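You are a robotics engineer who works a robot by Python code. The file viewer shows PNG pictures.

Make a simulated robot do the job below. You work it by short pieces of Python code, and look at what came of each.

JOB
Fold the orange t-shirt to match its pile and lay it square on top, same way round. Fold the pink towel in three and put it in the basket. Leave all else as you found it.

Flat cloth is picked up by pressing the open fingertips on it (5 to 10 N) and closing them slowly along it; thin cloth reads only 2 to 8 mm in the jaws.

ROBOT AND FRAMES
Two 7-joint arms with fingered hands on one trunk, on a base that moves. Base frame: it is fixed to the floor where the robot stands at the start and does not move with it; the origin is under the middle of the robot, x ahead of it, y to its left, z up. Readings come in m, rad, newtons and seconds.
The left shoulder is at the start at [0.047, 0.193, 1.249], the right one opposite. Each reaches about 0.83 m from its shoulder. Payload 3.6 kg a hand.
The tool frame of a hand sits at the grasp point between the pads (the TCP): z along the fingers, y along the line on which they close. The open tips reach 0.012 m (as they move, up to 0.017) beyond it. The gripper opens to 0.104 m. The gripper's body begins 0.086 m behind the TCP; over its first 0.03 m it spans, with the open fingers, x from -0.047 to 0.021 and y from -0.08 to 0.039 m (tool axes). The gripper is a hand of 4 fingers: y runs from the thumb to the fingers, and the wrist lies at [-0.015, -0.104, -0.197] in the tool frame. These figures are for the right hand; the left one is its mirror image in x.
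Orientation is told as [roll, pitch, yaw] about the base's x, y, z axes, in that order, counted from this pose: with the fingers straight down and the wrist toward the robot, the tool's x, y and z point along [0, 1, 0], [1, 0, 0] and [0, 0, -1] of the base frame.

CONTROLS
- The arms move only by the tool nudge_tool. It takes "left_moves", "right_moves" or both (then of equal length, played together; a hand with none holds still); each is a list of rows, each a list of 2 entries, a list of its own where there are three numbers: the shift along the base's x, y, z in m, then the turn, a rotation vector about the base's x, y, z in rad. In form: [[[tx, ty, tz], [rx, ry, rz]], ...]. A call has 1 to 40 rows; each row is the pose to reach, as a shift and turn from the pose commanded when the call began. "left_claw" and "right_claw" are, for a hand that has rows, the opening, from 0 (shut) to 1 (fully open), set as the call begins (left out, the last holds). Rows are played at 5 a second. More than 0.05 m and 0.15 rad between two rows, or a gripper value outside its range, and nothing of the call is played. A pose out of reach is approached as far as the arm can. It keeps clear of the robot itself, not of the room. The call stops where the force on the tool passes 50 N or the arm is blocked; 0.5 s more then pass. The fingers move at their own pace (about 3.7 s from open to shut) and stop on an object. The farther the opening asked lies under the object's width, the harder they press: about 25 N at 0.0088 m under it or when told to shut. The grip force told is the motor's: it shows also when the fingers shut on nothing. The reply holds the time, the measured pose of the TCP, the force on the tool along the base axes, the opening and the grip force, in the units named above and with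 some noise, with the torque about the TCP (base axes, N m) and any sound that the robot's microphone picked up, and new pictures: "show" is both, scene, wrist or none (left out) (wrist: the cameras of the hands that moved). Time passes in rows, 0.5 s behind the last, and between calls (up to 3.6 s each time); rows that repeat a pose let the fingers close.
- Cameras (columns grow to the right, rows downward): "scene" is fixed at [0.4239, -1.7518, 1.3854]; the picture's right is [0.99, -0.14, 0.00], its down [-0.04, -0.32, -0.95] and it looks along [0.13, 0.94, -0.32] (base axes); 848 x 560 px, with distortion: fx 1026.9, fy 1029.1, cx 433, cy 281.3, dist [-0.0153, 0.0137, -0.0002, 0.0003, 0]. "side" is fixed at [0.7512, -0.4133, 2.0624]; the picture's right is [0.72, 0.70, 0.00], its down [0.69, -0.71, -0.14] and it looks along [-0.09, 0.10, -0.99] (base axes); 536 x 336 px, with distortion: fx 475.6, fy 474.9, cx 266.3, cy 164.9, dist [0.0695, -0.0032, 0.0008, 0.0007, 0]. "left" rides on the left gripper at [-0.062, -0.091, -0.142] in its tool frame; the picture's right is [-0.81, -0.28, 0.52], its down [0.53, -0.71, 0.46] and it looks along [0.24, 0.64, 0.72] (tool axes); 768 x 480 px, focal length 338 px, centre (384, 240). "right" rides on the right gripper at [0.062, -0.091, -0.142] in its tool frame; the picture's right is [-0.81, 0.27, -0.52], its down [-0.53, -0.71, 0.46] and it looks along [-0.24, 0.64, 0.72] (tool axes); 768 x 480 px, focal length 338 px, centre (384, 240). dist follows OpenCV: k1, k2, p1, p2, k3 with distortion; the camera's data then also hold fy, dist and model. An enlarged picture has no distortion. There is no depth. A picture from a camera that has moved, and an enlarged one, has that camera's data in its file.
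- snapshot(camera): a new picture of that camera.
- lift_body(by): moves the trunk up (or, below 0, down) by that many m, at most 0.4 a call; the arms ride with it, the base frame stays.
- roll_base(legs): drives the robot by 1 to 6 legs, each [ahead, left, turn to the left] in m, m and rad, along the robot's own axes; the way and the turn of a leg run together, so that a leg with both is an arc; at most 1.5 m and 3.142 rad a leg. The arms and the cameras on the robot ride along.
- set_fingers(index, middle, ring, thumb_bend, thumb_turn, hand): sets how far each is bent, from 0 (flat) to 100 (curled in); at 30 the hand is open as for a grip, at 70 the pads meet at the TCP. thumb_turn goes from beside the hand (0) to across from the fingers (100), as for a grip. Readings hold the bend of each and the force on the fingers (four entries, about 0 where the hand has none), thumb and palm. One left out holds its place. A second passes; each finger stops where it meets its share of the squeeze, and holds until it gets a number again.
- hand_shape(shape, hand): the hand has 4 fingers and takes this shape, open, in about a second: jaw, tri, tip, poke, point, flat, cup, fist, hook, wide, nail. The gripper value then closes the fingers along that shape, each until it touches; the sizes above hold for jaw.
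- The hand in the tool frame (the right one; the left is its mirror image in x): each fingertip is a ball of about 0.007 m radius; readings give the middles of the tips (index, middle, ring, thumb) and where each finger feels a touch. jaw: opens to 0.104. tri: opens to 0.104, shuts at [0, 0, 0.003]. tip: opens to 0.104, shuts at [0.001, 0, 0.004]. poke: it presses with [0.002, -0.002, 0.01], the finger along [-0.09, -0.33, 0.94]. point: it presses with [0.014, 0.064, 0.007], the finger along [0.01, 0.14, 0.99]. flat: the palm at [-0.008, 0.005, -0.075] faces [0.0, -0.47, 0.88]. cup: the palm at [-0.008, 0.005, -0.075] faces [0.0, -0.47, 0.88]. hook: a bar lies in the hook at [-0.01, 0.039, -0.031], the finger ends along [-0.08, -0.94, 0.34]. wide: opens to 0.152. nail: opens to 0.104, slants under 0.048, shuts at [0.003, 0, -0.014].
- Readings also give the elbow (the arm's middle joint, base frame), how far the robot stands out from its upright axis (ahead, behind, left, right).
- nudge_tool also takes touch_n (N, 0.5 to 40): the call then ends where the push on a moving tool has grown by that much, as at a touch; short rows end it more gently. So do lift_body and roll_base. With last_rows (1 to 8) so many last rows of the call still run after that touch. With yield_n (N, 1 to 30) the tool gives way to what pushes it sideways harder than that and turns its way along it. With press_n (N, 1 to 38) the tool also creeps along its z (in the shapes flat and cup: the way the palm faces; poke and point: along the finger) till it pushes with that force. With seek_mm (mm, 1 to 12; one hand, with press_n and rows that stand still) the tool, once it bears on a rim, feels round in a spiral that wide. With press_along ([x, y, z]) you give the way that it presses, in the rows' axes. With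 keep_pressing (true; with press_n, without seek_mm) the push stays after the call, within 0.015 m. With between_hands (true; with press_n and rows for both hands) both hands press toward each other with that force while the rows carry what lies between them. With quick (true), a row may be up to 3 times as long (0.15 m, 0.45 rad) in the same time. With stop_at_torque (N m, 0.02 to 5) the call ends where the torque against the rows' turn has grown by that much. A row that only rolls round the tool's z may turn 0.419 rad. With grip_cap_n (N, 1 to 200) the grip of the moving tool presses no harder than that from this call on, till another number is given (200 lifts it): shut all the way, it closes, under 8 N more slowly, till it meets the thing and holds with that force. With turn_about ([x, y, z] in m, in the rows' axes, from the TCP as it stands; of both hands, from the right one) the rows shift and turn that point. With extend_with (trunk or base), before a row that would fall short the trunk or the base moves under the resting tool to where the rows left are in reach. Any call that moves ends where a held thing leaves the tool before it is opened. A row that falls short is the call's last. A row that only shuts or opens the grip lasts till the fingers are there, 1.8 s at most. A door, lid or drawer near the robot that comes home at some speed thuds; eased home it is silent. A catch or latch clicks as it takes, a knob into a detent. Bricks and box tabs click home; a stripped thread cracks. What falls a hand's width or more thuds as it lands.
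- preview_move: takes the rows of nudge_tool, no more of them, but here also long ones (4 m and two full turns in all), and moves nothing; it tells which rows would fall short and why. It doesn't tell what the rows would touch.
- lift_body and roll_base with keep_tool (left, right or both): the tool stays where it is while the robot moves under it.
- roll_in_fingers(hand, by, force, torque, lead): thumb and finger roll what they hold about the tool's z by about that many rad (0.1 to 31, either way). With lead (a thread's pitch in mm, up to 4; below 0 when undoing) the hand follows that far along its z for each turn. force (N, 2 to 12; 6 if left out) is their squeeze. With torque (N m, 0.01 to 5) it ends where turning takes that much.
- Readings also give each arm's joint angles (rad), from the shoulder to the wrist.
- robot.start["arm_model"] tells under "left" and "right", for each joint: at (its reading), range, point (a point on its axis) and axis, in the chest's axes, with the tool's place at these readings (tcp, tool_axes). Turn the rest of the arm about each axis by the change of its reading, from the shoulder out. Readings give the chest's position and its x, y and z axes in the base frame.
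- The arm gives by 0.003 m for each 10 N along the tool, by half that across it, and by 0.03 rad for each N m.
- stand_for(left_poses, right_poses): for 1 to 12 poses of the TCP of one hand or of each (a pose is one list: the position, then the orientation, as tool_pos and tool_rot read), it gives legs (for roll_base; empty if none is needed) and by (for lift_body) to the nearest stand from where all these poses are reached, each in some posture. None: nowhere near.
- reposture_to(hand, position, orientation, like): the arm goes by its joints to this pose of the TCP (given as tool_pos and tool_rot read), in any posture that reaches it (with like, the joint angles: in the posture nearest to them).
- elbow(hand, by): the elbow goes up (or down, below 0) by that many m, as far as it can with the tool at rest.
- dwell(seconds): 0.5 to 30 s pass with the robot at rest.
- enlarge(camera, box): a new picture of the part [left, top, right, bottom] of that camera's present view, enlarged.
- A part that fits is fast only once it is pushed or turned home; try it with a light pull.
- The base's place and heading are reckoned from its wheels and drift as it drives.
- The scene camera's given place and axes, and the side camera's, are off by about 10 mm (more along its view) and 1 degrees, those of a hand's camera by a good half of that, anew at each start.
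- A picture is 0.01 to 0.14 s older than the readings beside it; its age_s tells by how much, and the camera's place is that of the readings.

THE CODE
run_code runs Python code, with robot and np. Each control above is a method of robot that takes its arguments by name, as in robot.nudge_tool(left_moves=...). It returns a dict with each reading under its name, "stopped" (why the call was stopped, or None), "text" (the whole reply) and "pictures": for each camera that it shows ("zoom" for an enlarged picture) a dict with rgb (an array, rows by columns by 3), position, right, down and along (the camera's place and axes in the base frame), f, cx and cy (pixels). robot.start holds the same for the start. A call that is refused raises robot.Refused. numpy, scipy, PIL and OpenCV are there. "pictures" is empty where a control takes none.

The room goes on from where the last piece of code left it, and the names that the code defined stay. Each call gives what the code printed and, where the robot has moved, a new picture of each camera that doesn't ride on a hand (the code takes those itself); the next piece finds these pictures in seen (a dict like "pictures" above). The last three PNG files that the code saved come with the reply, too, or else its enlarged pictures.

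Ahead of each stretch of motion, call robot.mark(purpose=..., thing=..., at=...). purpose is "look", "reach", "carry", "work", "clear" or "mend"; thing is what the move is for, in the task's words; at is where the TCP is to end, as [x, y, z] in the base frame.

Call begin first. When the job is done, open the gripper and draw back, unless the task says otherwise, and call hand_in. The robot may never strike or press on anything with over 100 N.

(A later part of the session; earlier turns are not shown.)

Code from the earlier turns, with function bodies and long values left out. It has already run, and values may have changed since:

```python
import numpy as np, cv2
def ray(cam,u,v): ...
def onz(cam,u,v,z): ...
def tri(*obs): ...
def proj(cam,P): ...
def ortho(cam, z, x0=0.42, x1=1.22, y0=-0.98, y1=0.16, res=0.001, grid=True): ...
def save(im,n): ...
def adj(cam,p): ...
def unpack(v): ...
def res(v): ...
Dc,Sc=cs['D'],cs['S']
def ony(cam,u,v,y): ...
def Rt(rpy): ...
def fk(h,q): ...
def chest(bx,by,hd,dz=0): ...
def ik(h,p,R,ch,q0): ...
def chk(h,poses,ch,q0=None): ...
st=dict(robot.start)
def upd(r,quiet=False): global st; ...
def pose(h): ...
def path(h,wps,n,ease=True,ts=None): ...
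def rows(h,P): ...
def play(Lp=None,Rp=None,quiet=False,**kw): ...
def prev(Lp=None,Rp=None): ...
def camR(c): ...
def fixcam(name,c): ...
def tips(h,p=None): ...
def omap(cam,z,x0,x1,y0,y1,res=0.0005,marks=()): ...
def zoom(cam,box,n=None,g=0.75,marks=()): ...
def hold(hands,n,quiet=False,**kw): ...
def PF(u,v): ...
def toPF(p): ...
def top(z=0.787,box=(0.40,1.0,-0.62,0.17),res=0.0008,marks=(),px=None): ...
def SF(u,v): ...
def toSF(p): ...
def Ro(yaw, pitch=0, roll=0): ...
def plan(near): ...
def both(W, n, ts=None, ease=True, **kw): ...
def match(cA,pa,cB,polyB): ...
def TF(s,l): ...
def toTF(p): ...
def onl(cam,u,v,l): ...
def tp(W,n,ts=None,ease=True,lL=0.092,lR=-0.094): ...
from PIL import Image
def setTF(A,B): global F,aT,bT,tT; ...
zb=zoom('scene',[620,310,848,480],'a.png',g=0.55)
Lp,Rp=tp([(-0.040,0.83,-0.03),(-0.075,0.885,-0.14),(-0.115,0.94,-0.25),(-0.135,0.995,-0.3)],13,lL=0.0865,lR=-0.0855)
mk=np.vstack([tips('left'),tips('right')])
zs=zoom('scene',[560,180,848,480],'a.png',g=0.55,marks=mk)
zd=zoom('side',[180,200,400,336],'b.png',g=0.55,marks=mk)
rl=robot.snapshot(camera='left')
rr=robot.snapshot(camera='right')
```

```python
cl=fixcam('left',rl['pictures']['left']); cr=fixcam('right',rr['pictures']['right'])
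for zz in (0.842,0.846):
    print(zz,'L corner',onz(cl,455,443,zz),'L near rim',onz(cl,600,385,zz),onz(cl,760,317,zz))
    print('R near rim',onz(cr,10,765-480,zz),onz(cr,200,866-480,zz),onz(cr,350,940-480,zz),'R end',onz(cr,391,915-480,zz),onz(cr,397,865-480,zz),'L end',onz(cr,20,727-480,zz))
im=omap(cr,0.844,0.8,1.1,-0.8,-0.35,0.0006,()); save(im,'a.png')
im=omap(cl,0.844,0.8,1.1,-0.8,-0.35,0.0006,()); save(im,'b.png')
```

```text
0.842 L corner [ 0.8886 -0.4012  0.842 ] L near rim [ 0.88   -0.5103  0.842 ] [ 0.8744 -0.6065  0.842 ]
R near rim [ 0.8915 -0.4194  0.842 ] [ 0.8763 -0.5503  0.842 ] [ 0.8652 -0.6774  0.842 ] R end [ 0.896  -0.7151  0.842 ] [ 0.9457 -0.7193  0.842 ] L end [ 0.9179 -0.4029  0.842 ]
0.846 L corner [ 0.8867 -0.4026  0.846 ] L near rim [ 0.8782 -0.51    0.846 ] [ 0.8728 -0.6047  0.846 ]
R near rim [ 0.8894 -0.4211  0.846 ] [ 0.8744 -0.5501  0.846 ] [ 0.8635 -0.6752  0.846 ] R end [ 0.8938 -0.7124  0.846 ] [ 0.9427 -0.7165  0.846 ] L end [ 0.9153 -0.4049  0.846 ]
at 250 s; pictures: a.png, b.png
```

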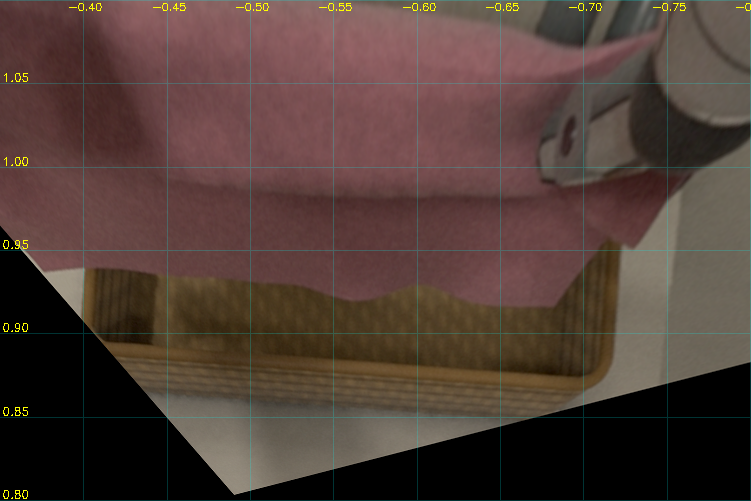

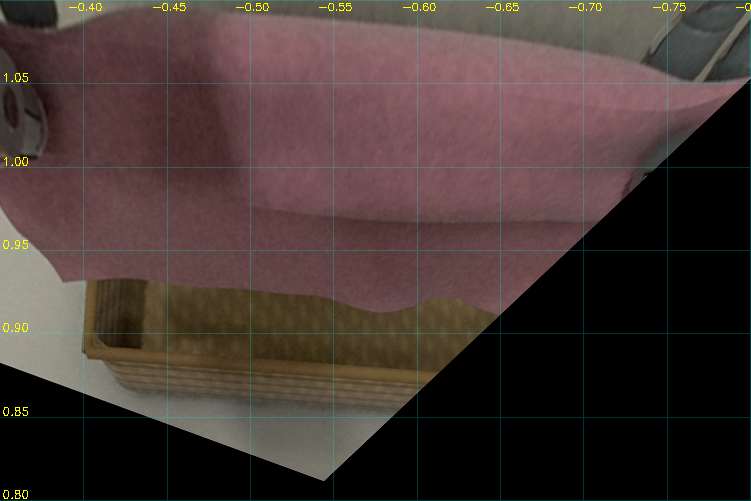

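```python
yb=-0.068; C=np.array([0.973,-0.565]); ub=np.array([np.cos(yb),np.sin(yb)]); vb=np.array([-np.sin(yb),np.cos(yb)])
def BF(u,v): return C+u*ub+v*vb
def toBF(p): d=np.array(p)[:2]-C; return np.array([d@ub,d@vb])
def bp(W,n,ts=None,ease=True,hl=0.0865):
    return path('left',[[*BF(u,hl),z,0,p,yb] for u,z,p in W],n,ts=ts,ease=ease),path('right',[[*BF(u,-hl),z,0,p,yb] for u,z,p in W],n,ts=ts,ease=ease)
print(toBF(pose('left')),toBF(pose('right')))
W=[(0.0,0.965,-0.33),(0.042,0.915,-0.36),(0.042,0.877,-0.36),(0.022,0.858,-0.3),(-0.006,0.835,-0.18),(-0.024,0.819,-0.07),(-0.031,0.810,-0.02)]
ts=[0,7,11,14,16,18.5,20.5,22]
Lp,Rp=bp(W,22,ts=ts,ease=False)
prev(Lp,Rp)
print(np.abs(np.diff(np.vstack([pose('left'),Lp]),axis=0)).max(0))
```

```text
[-0.0893  0.1242] [-0.0887 -0.0499]
every row is in reach
left fingertips at the last pose, as now bent (base frame): [[0.958, -0.483, 0.806], [0.959, -0.465, 0.806], [0.955, -0.449, 0.809], [0.936, -0.476, 0.807]]
right fingertips at the last pose, as now bent (base frame): [[0.947, -0.643, 0.805], [0.944, -0.661, 0.806], [0.938, -0.677, 0.809], [0.923, -0.647, 0.808]]
[0.0137 0.0094 0.0145 0.     0.0583 0.002 ]
at 250 s; pictures: scene, side
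```

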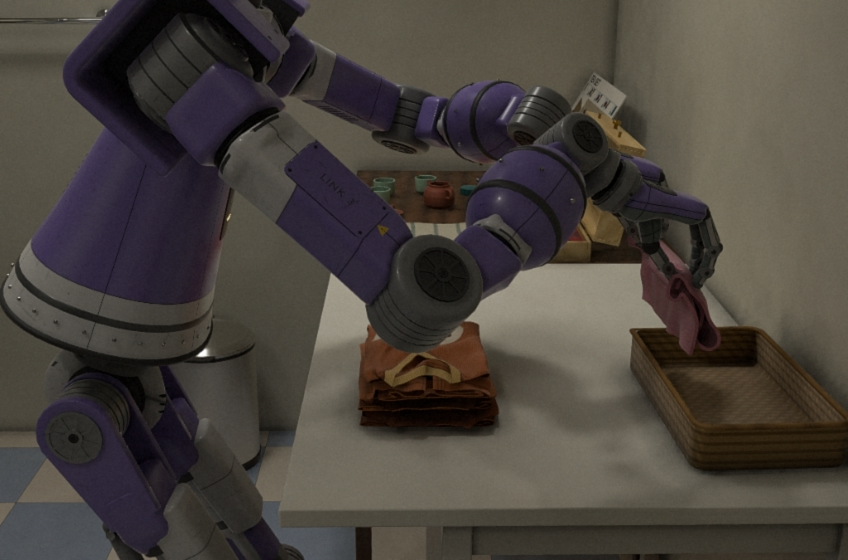

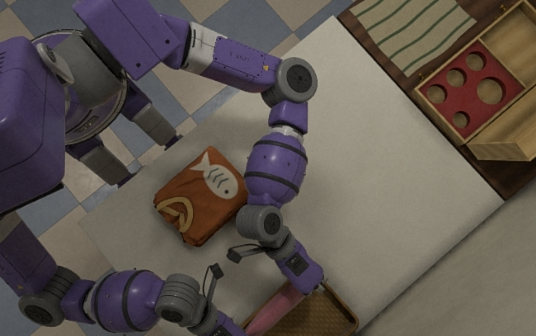

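```python
robot.mark(purpose='carry',thing='pink towel',at=[*BF(-0.031,0),0.81])
play(Lp,Rp)
zs=zoom('scene',[610,290,848,480],'a.png',g=0.55)
zd=zoom('side',[200,220,400,336],'b.png',g=0.55)
rl=robot.snapshot(camera='left'); rr=robot.snapshot(camera='right')
Image.fromarray(np.vstack([rl['pictures']['left']['rgb'],rr['pictures']['right']['rgb']])).save('c.png')
print(st['left_elbow'],st['right_elbow'])
```

```text
t 254.4 stopped None
  left [0.948, -0.4759, 0.8109] [0.004, -0.021, -0.072] F [0.4, -0.8, 1.2] w 0.006 gf 14.2 ff [0.0, 0.0, 0.1, 0.1, 0.1, 0.0]
  right [0.936, -0.6482, 0.8107] [0.0, -0.023, -0.066] F [0.5, 0.8, 1.3] w 0.0055 gf 14.2 ff [0.0, 0.0, 0.1, 0.1, 0.0, 0.0]
   ["left joints allow a turn about the tool's z of: [0.524, -0.698]", "right joints allow a turn about the tool's z of: [0.698, -0.524]"]
[0.612, -0.292, 1.079] [0.557, -0.748, 1.059]
at 254 s; pictures: scene, side, a.png, b.png, c.png
```

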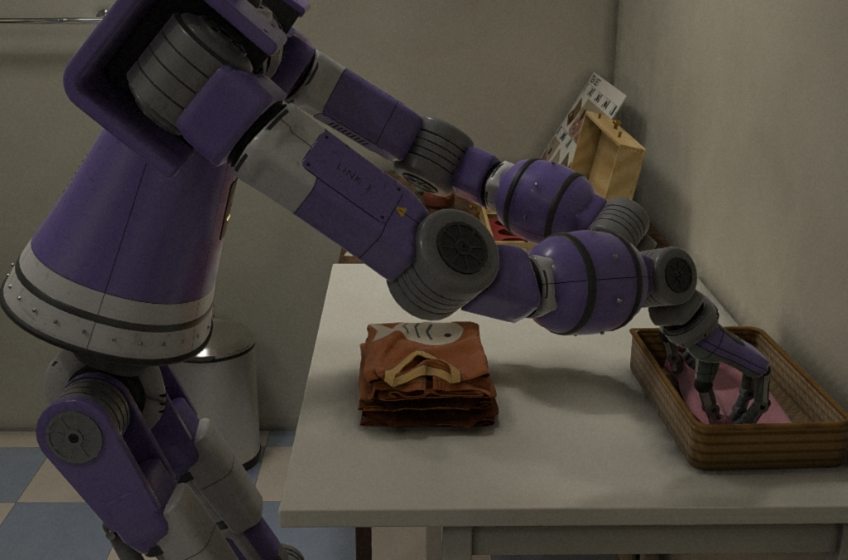

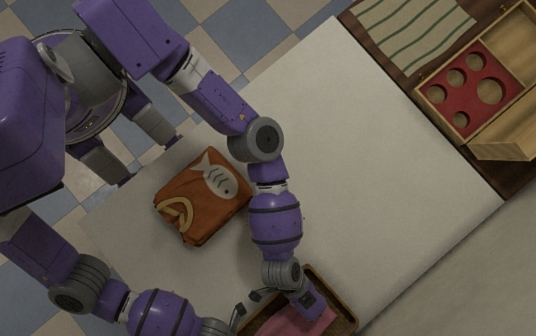

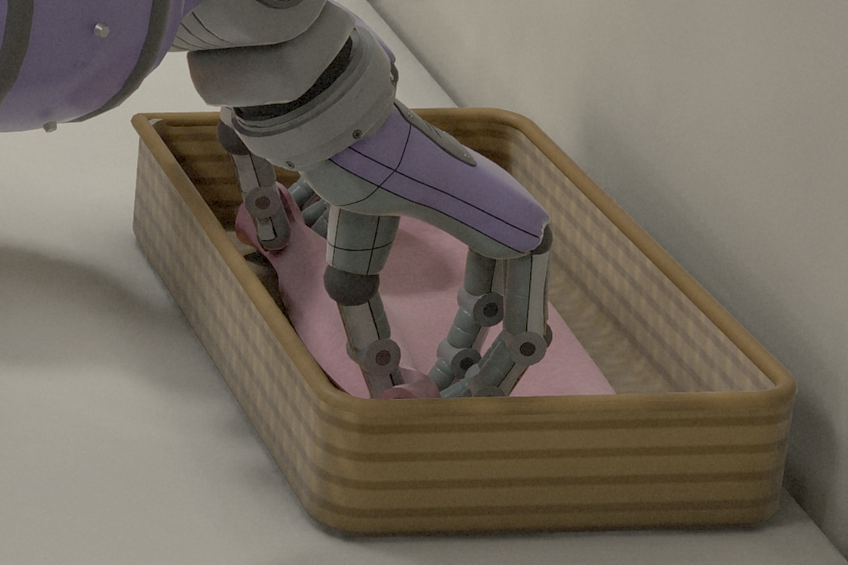

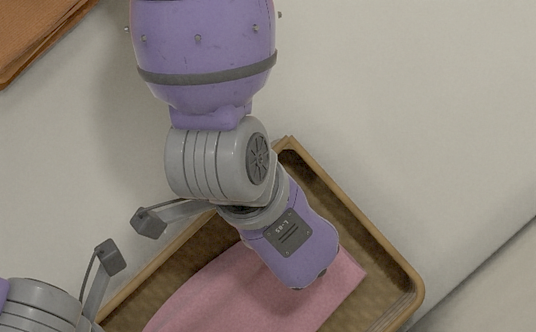

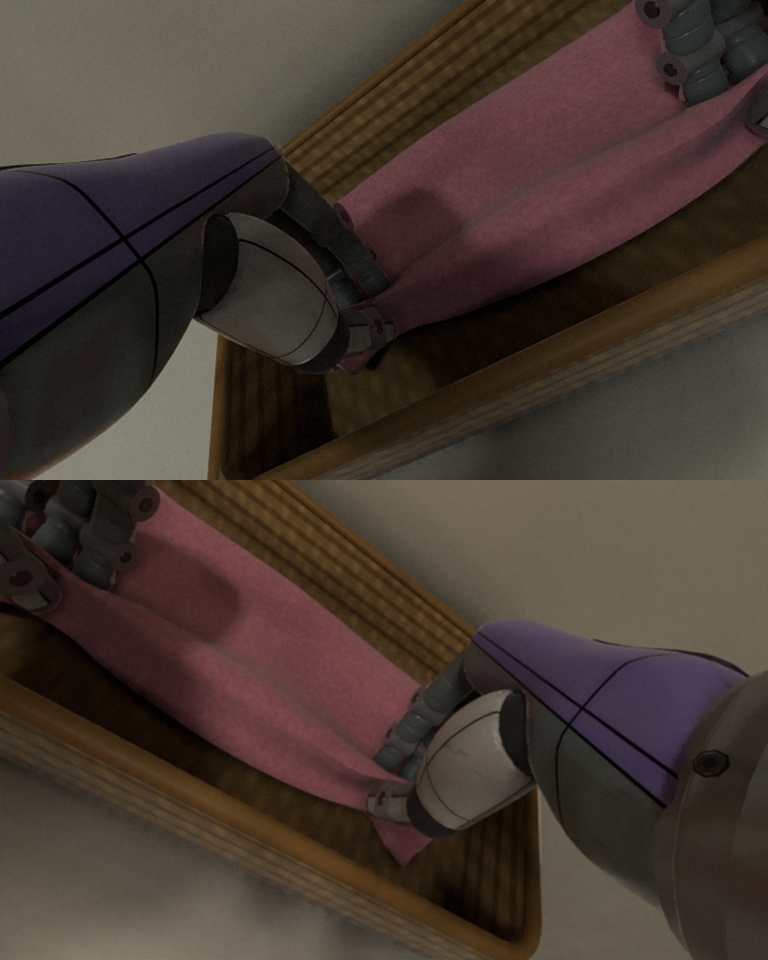

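```python
robot.mark(purpose='clear',thing='pink towel',at=[*BF(-0.045,0),0.90])
Lp,Rp=bp([(-0.031,0.808,-0.02),(-0.031,0.808,-0.02),(-0.031,0.83,-0.03),(-0.035,0.87,-0.08),(-0.05,0.905,-0.14)],17,ts=[0,3,8,11,14,17],ease=False)
play(Lp,Rp,left_claw=0.44,right_claw=0.44)
zs=zoom('scene',[610,290,848,480],'a.png',g=0.55)
zd=zoom('side',[200,220,400,336],'b.png',g=0.55)
rl=robot.snapshot(camera='left'); rr=robot.snapshot(camera='right')
im=np.vstack([rl['pictures']['left']['rgb'],rr['pictures']['right']['rgb']])
Image.fromarray((255*(im/255.)**0.6).astype(np.uint8)).save('c.png')
```

```text
t 258.3 stopped None
  left [0.9289, -0.4749, 0.9045] [-0.005, -0.141, -0.061] F [-0.3, -0.2, 0.1] w 0.046 gf 0.2 ff [0.0, 0.0, 0.1, 0.0, 0.0, 0.1]
  right [0.9175, -0.6485, 0.9046] [-0.002, -0.14, -0.07] F [0.1, 0.3, 0.0] w 0.0469 gf 0.1 ff [0.0, 0.0, 0.0, 0.0, 0.1, 0.1]
   ["left joints allow a turn about the tool's z of: [1.571, -1.396]", "right joints allow a turn about the tool's z of: [1.222, -1.396]"]
at 258 s; pictures: scene, side, a.png, b.png, c.png
```

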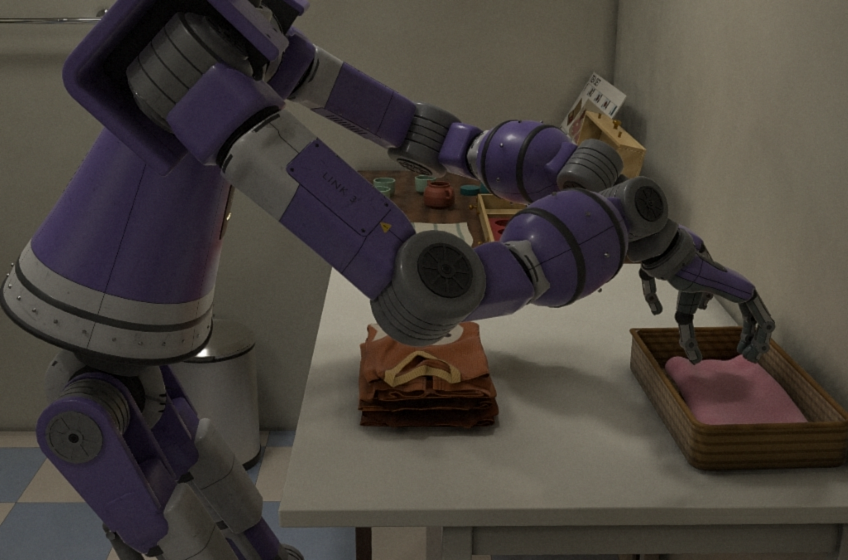

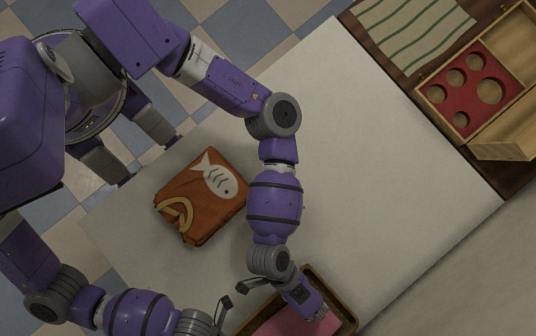

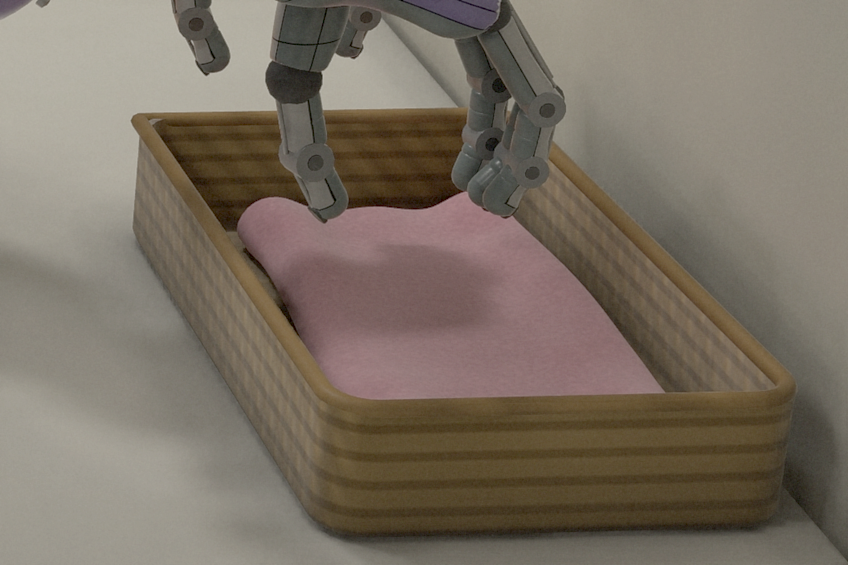

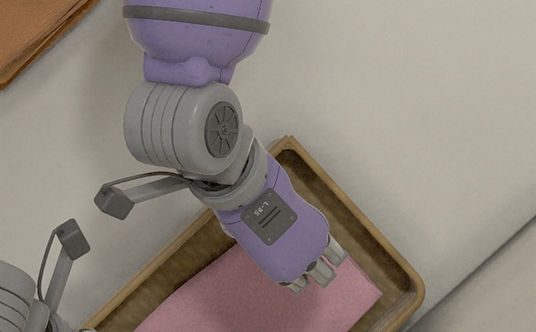

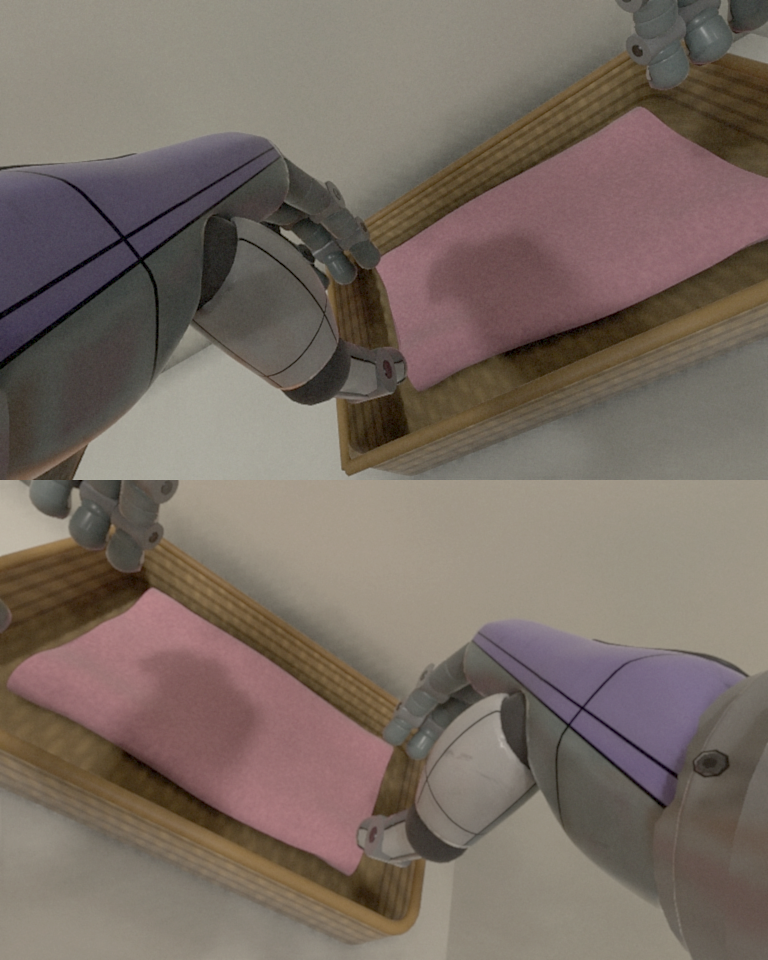

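```python
cl=fixcam('left',rl['pictures']['left']); cr=fixcam('right',rr['pictures']['right'])
a=np.array(omap(cl,0.803,0.85,1.1,-0.75,-0.38,0.0006,())); b=np.array(omap(cr,0.803,0.85,1.1,-0.75,-0.38,0.0006,()))
save((255*(np.vstack([a,b])/255.)**0.7).astype(np.uint8),'a.png')
for n,(pl,pr) in dict(nearleft=((417,387),(9,686-480)),farleft=((379,256),(151,589-480)),farright=((640,107),(392,748-480))).items():
    print(n,tri((cl,*pl),(cr,*pr)))
zoom('left',[340,230,540,430],'b.png',g=0.5)
zoom('scene',[650,335,790,420],'c.png',g=0.5)
```

```text
nearleft (array([ 0.9303, -0.445 ,  0.8057]), [0.0002, 0.0002])
farleft (array([ 1.0105, -0.4697,  0.8559]), [0.0011, 0.0011])
farright (array([ 1.0192, -0.6869,  0.8266]), [0.0007, 0.0007])
at 258 s; pictures: a.png, b.png, c.png
```

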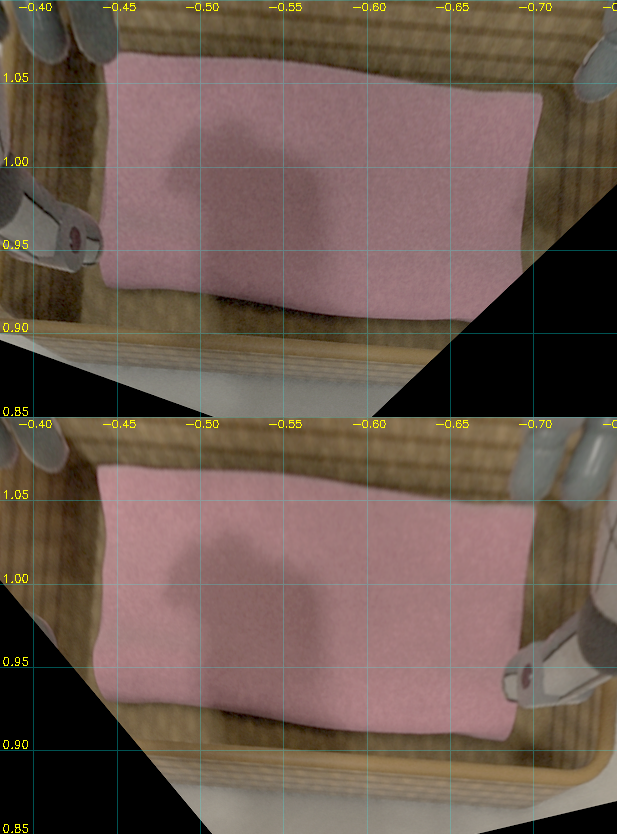

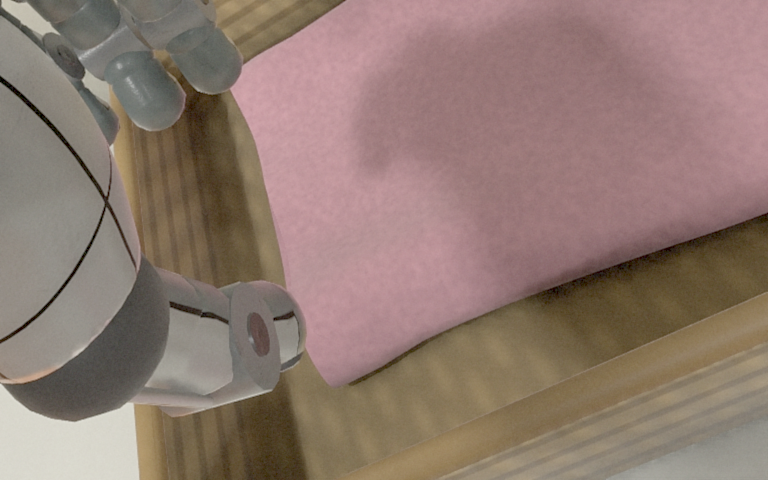

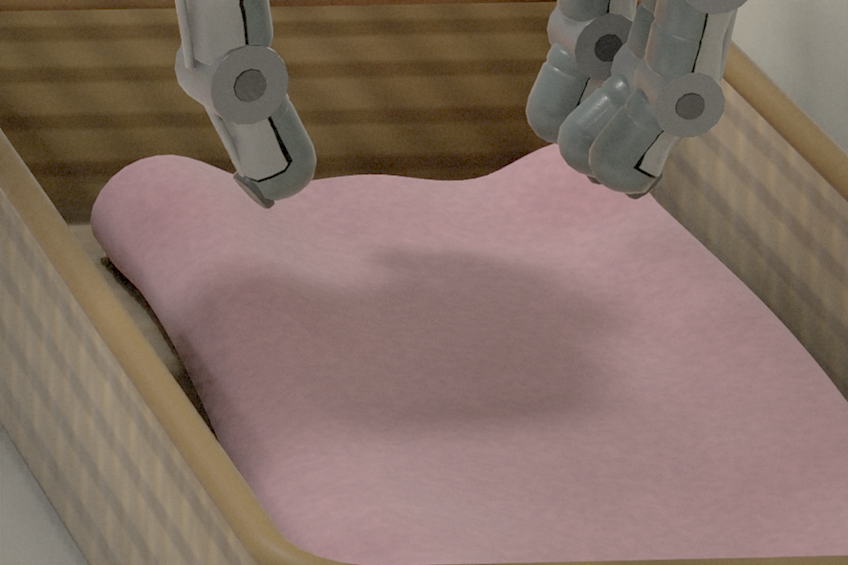

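```python
z3=zoom('scene',[650,335,790,420],None)
def ony(cam,u,v,vv):
    o,d=ray(cam,u,v);n=np.r_[vb,0];return o+d*((np.r_[BF(0,vv),0]-o)@n)/(d@n)
for uv in [(165,156),(92,225),(105,255),(370,175),(470,180),(555,146)]:
    p=ony(z3,*uv,0.124); print(uv,toBF(p).round(3),round(p[2],4))
Lp=path('left',[[0.85,-0.44,0.98,0,-0.3,-0.07],[0.74,-0.33,1.04,0,-0.45,-0.09]],12)
Rp=path('right',[[0.83,-0.66,0.98,0,-0.3,-0.07],[0.70,-0.76,1.04,0,-0.45,-0.09]],12)
prev(Lp,Rp)
```

```text
(165, 156) [-0.034  0.124] 0.8157
(92, 225) [-0.05   0.124] 0.7982
(105, 255) [-0.046  0.124] 0.7903
(370, 175) [0.017 0.124] 0.8097
(470, 180) [0.041 0.124] 0.8079
(555, 146) [0.061 0.124] 0.8163
left hand would fall short: row 11, 12 (row 11: joint 4 at its end (1 is at the shoulder); short by 0.008 m and 0.0 rad; the last pose is in reach with the trunk moved by 0.05 m; with extend_with the robot looks for a place from which the rows are in reach)
right hand would fall short: row 11, 12 (row 11: joint 4 at its end (1 is at the shoulder); short by 0.008 m and 0.0 rad; the last pose is in reach with the trunk moved by 0.05 m; with extend_with the robot looks for a place from which the rows are in reach)
left fingertips at the last pose, as now bent (base frame): [[0.768, -0.34, 1.049], [0.77, -0.323, 1.049], [0.77, -0.306, 1.053], [0.713, -0.328, 1.023]]
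right fingertips at the last pose, as now bent (base frame): [[0.729, -0.757, 1.049], [0.728, -0.774, 1.049], [0.725, -0.79, 1.052], [0.673, -0.758, 1.024]]
at 258 s; pictures: scene, side, 385_zoom.png
```

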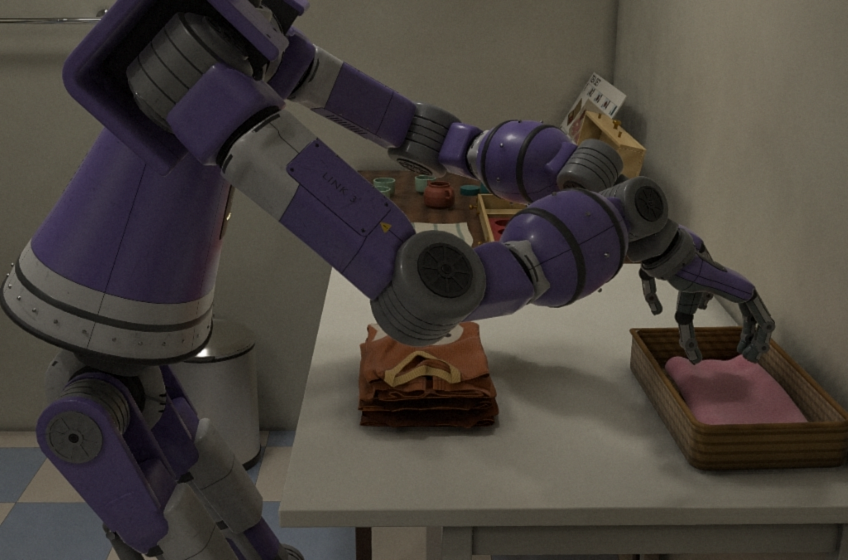

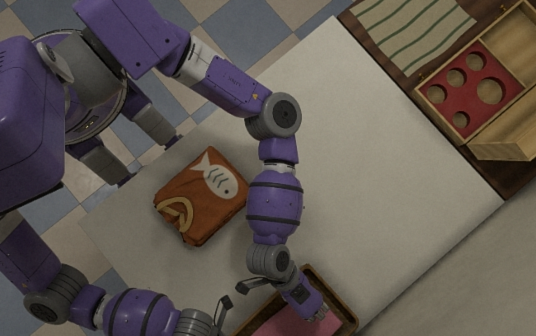

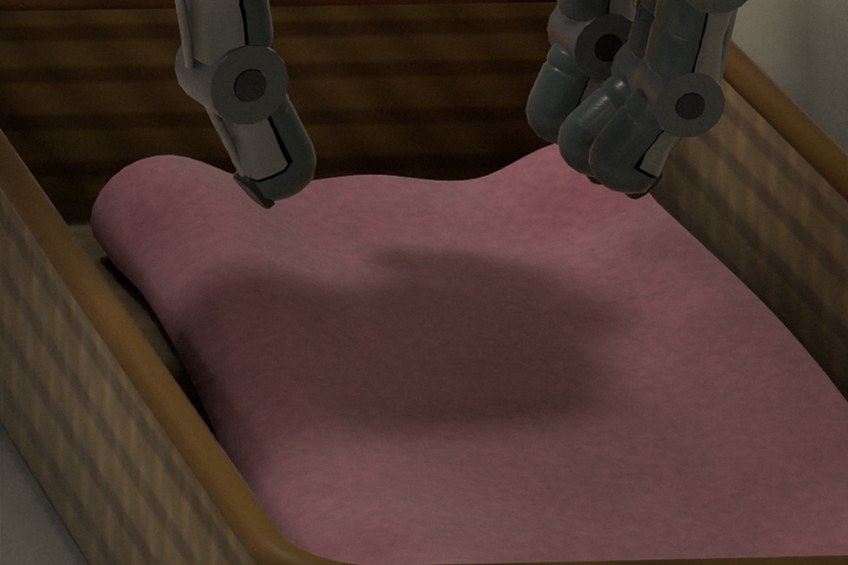

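```python
Lp=path('left',[[0.87,-0.44,0.975,0,-0.22,-0.07],[0.79,-0.34,1.03,0,-0.28,-0.09]],12)
Rp=path('right',[[0.85,-0.67,0.975,0,-0.22,-0.07],[0.755,-0.75,1.03,0,-0.28,-0.09]],12)
pv=robot.preview_move(left_moves=rows('left',Lp),right_moves=rows('right',Rp)); print(pv['text'][:300])
if 'every row is in reach' in pv['text']:
    robot.mark(purpose='clear',thing='pink towel',at=[0.77,-0.545,1.03])
    play(Lp,Rp,left_claw=1.0,right_claw=1.0)
    print(st['left_elbow'],st['right_elbow'])
    zoom('scene',[330,280,848,490],'a.png',g=0.6)
    save(top(0.86,box=(0.4,1.12,-0.75,-0.25),res=0.0008),'b.png')
    rl=robot.snapshot(camera='left'); rr=robot.snapshot(camera='right')
    im=np.vstack([rl['pictures']['left']['rgb'],rr['pictures']['right']['rgb']])
    Image.fromarray((255*(im/255.)**0.7).astype(np.uint8)).save('c.png')
```

```text
every row is in reach
left fingertips at the last pose, as now bent (base frame): [[0.819, -0.35, 1.034], [0.821, -0.333, 1.034], [0.821, -0.316, 1.038], [0.761, -0.338, 1.018]]
right fingertips at the last pose, as now bent (base frame): [[0.785, -0.747, 1.034], [0.784, -0.764, 1.034], [0.781, -0.7
t 261.1 stopped None
  left [0.7899, -0.3412, 1.0295] [0.002, -0.276, -0.098] F [0.0, -0.1, -0.4] w 0.0987 gf 0.1 ff [0.0, 0.0, 0.0, 0.0, 0.1, 0.0]
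  right [0.7546, -0.7499, 1.0302] [0.003, -0.283, -0.085] F [0.2, 0.1, 0.0] w 0.0966 gf 0.1 ff [0.2, 0.1, 0.0, 0.0, 0.1, 0.1]
   ["left joints allow a turn about the tool's z of: [4.014, -1.745]", "right joints allow a turn about the tool's z of: [0.698, -4.014]"]
[0.499, -0.059, 1.16] [0.414, -0.944, 1.077]
at 262 s; pictures: scene, side, a.png, b.png, c.png
```

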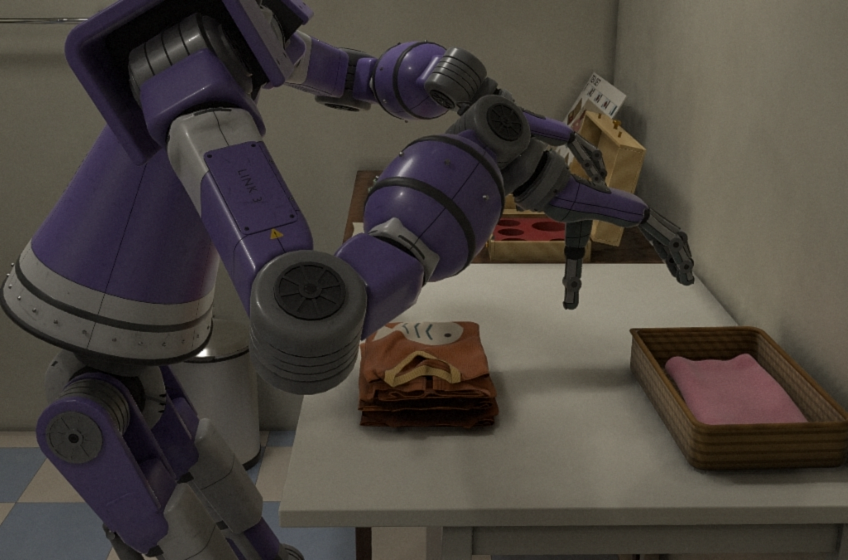

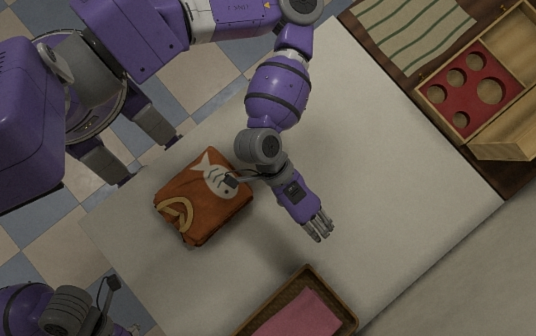

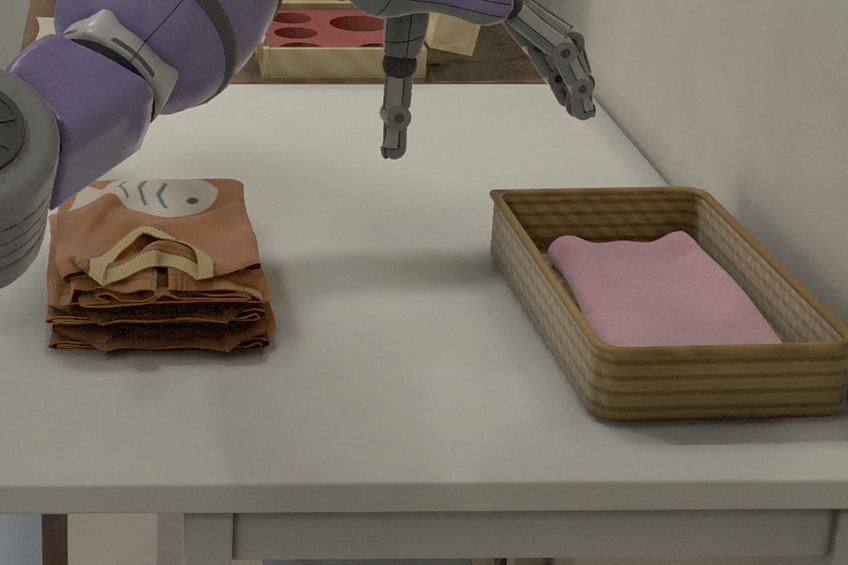

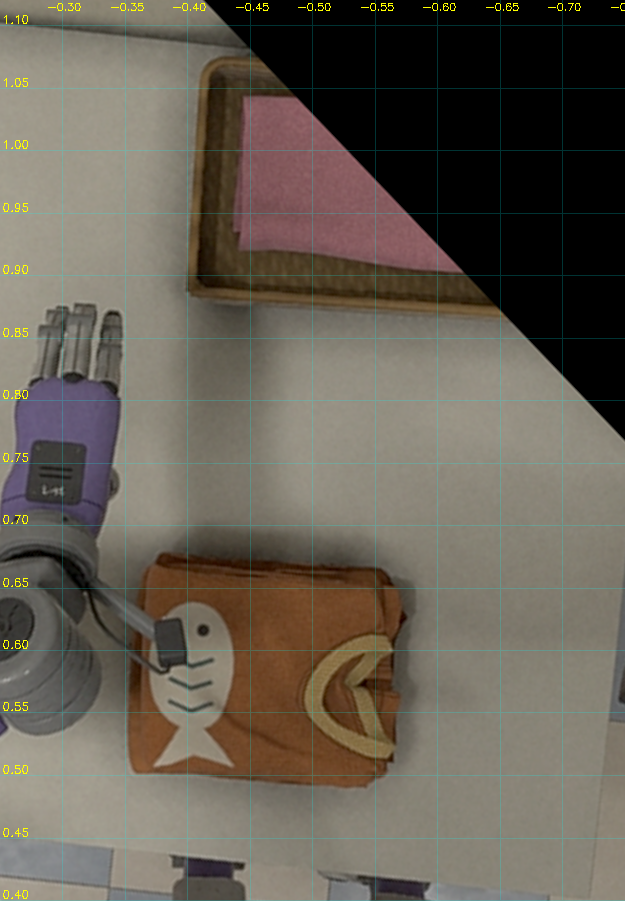

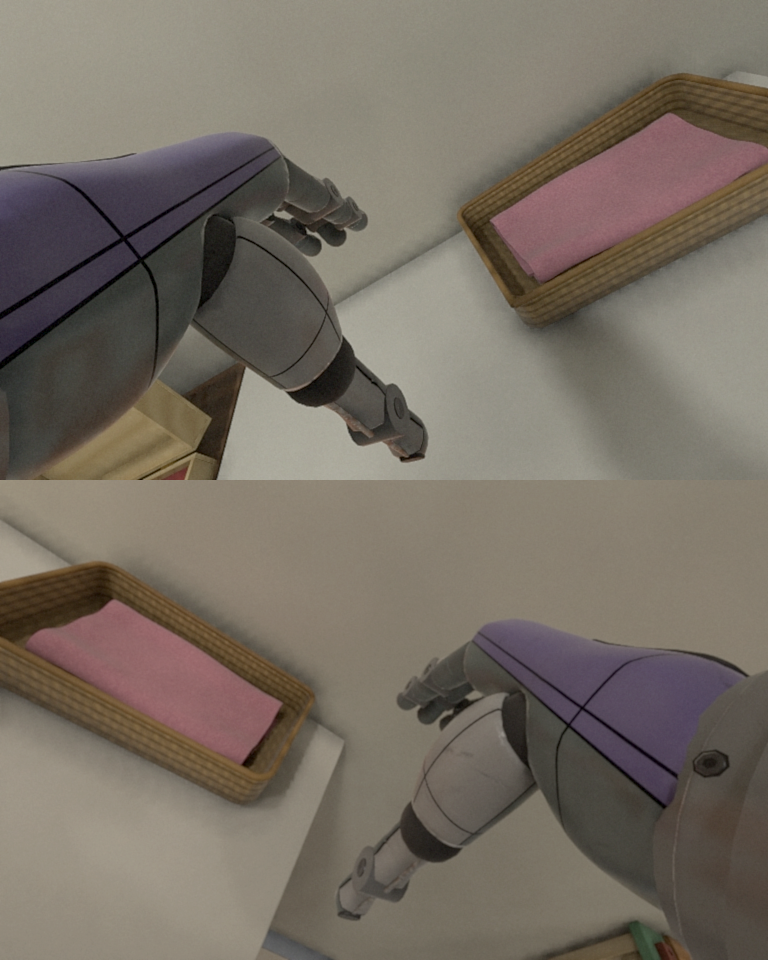

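```python
a=robot.enlarge(camera='left',box=[465,190,595,300])['pictures']['zoom']['rgb']
b=robot.enlarge(camera='right',box=[195,195,325,305])['pictures']['zoom']['rgb']
hh=min(a.shape[0],b.shape[0]); save((255*(np.hstack([a[:hh],b[:hh]])/255.)**0.6).astype(np.uint8),'a.png')
s0=robot.start['pictures']; 
n1=robot.snapshot(camera='scene')['pictures']['scene']['rgb']; n2=robot.snapshot(camera='side')['pictures']['side']['rgb']
save(np.vstack([s0['scene']['rgb'],n1]),'b.png'); save(np.vstack([s0['side']['rgb'],n2]),'c.png')
```

```text
at 265 s; pictures: a.png, b.png, c.png
```

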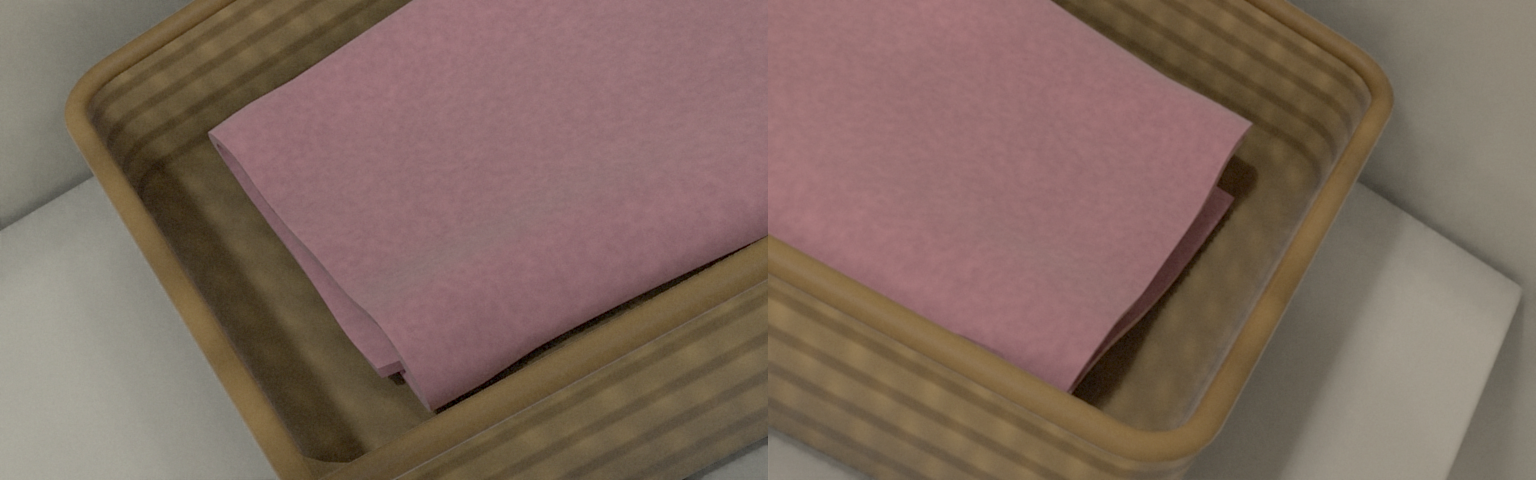

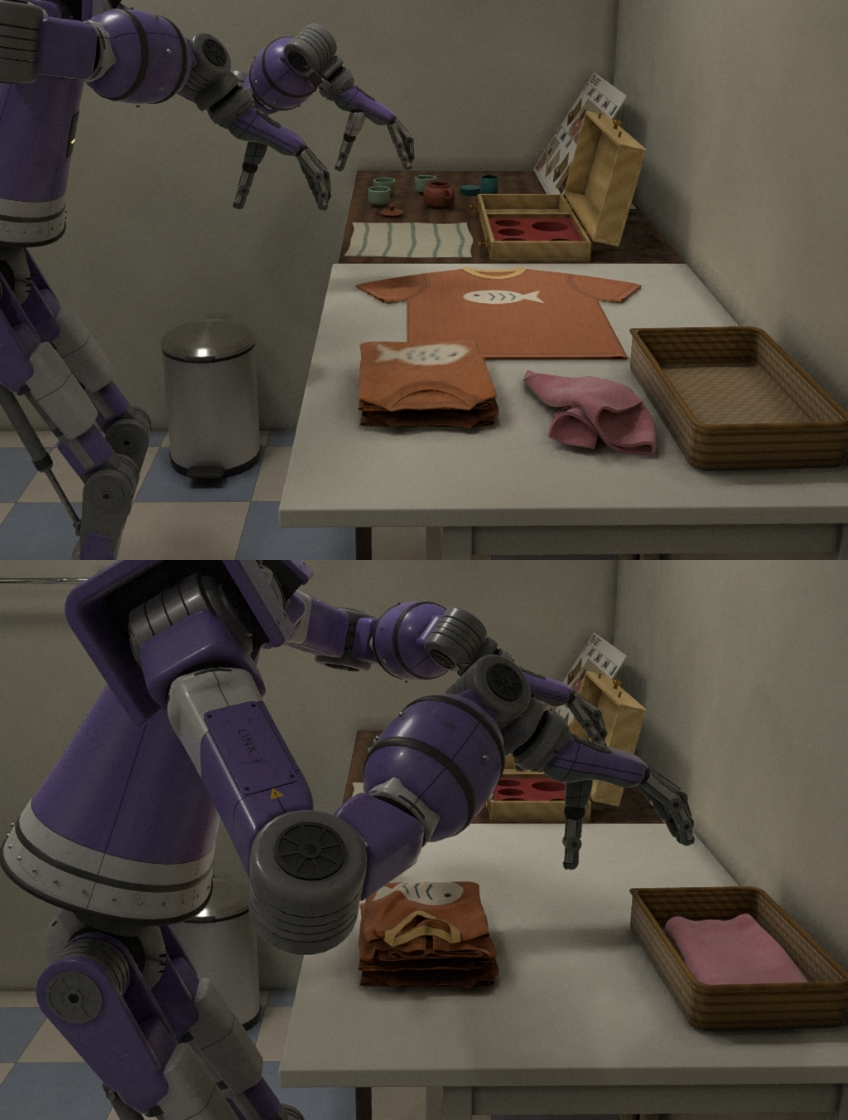

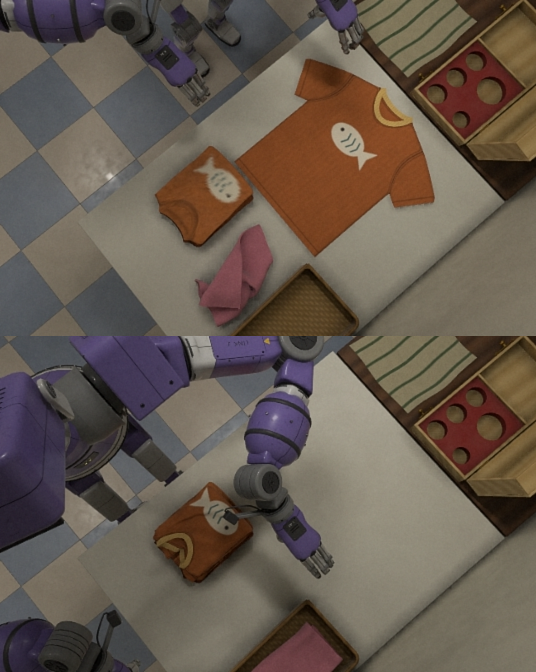

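Request:
hand_in()

```text
Handed in.
```

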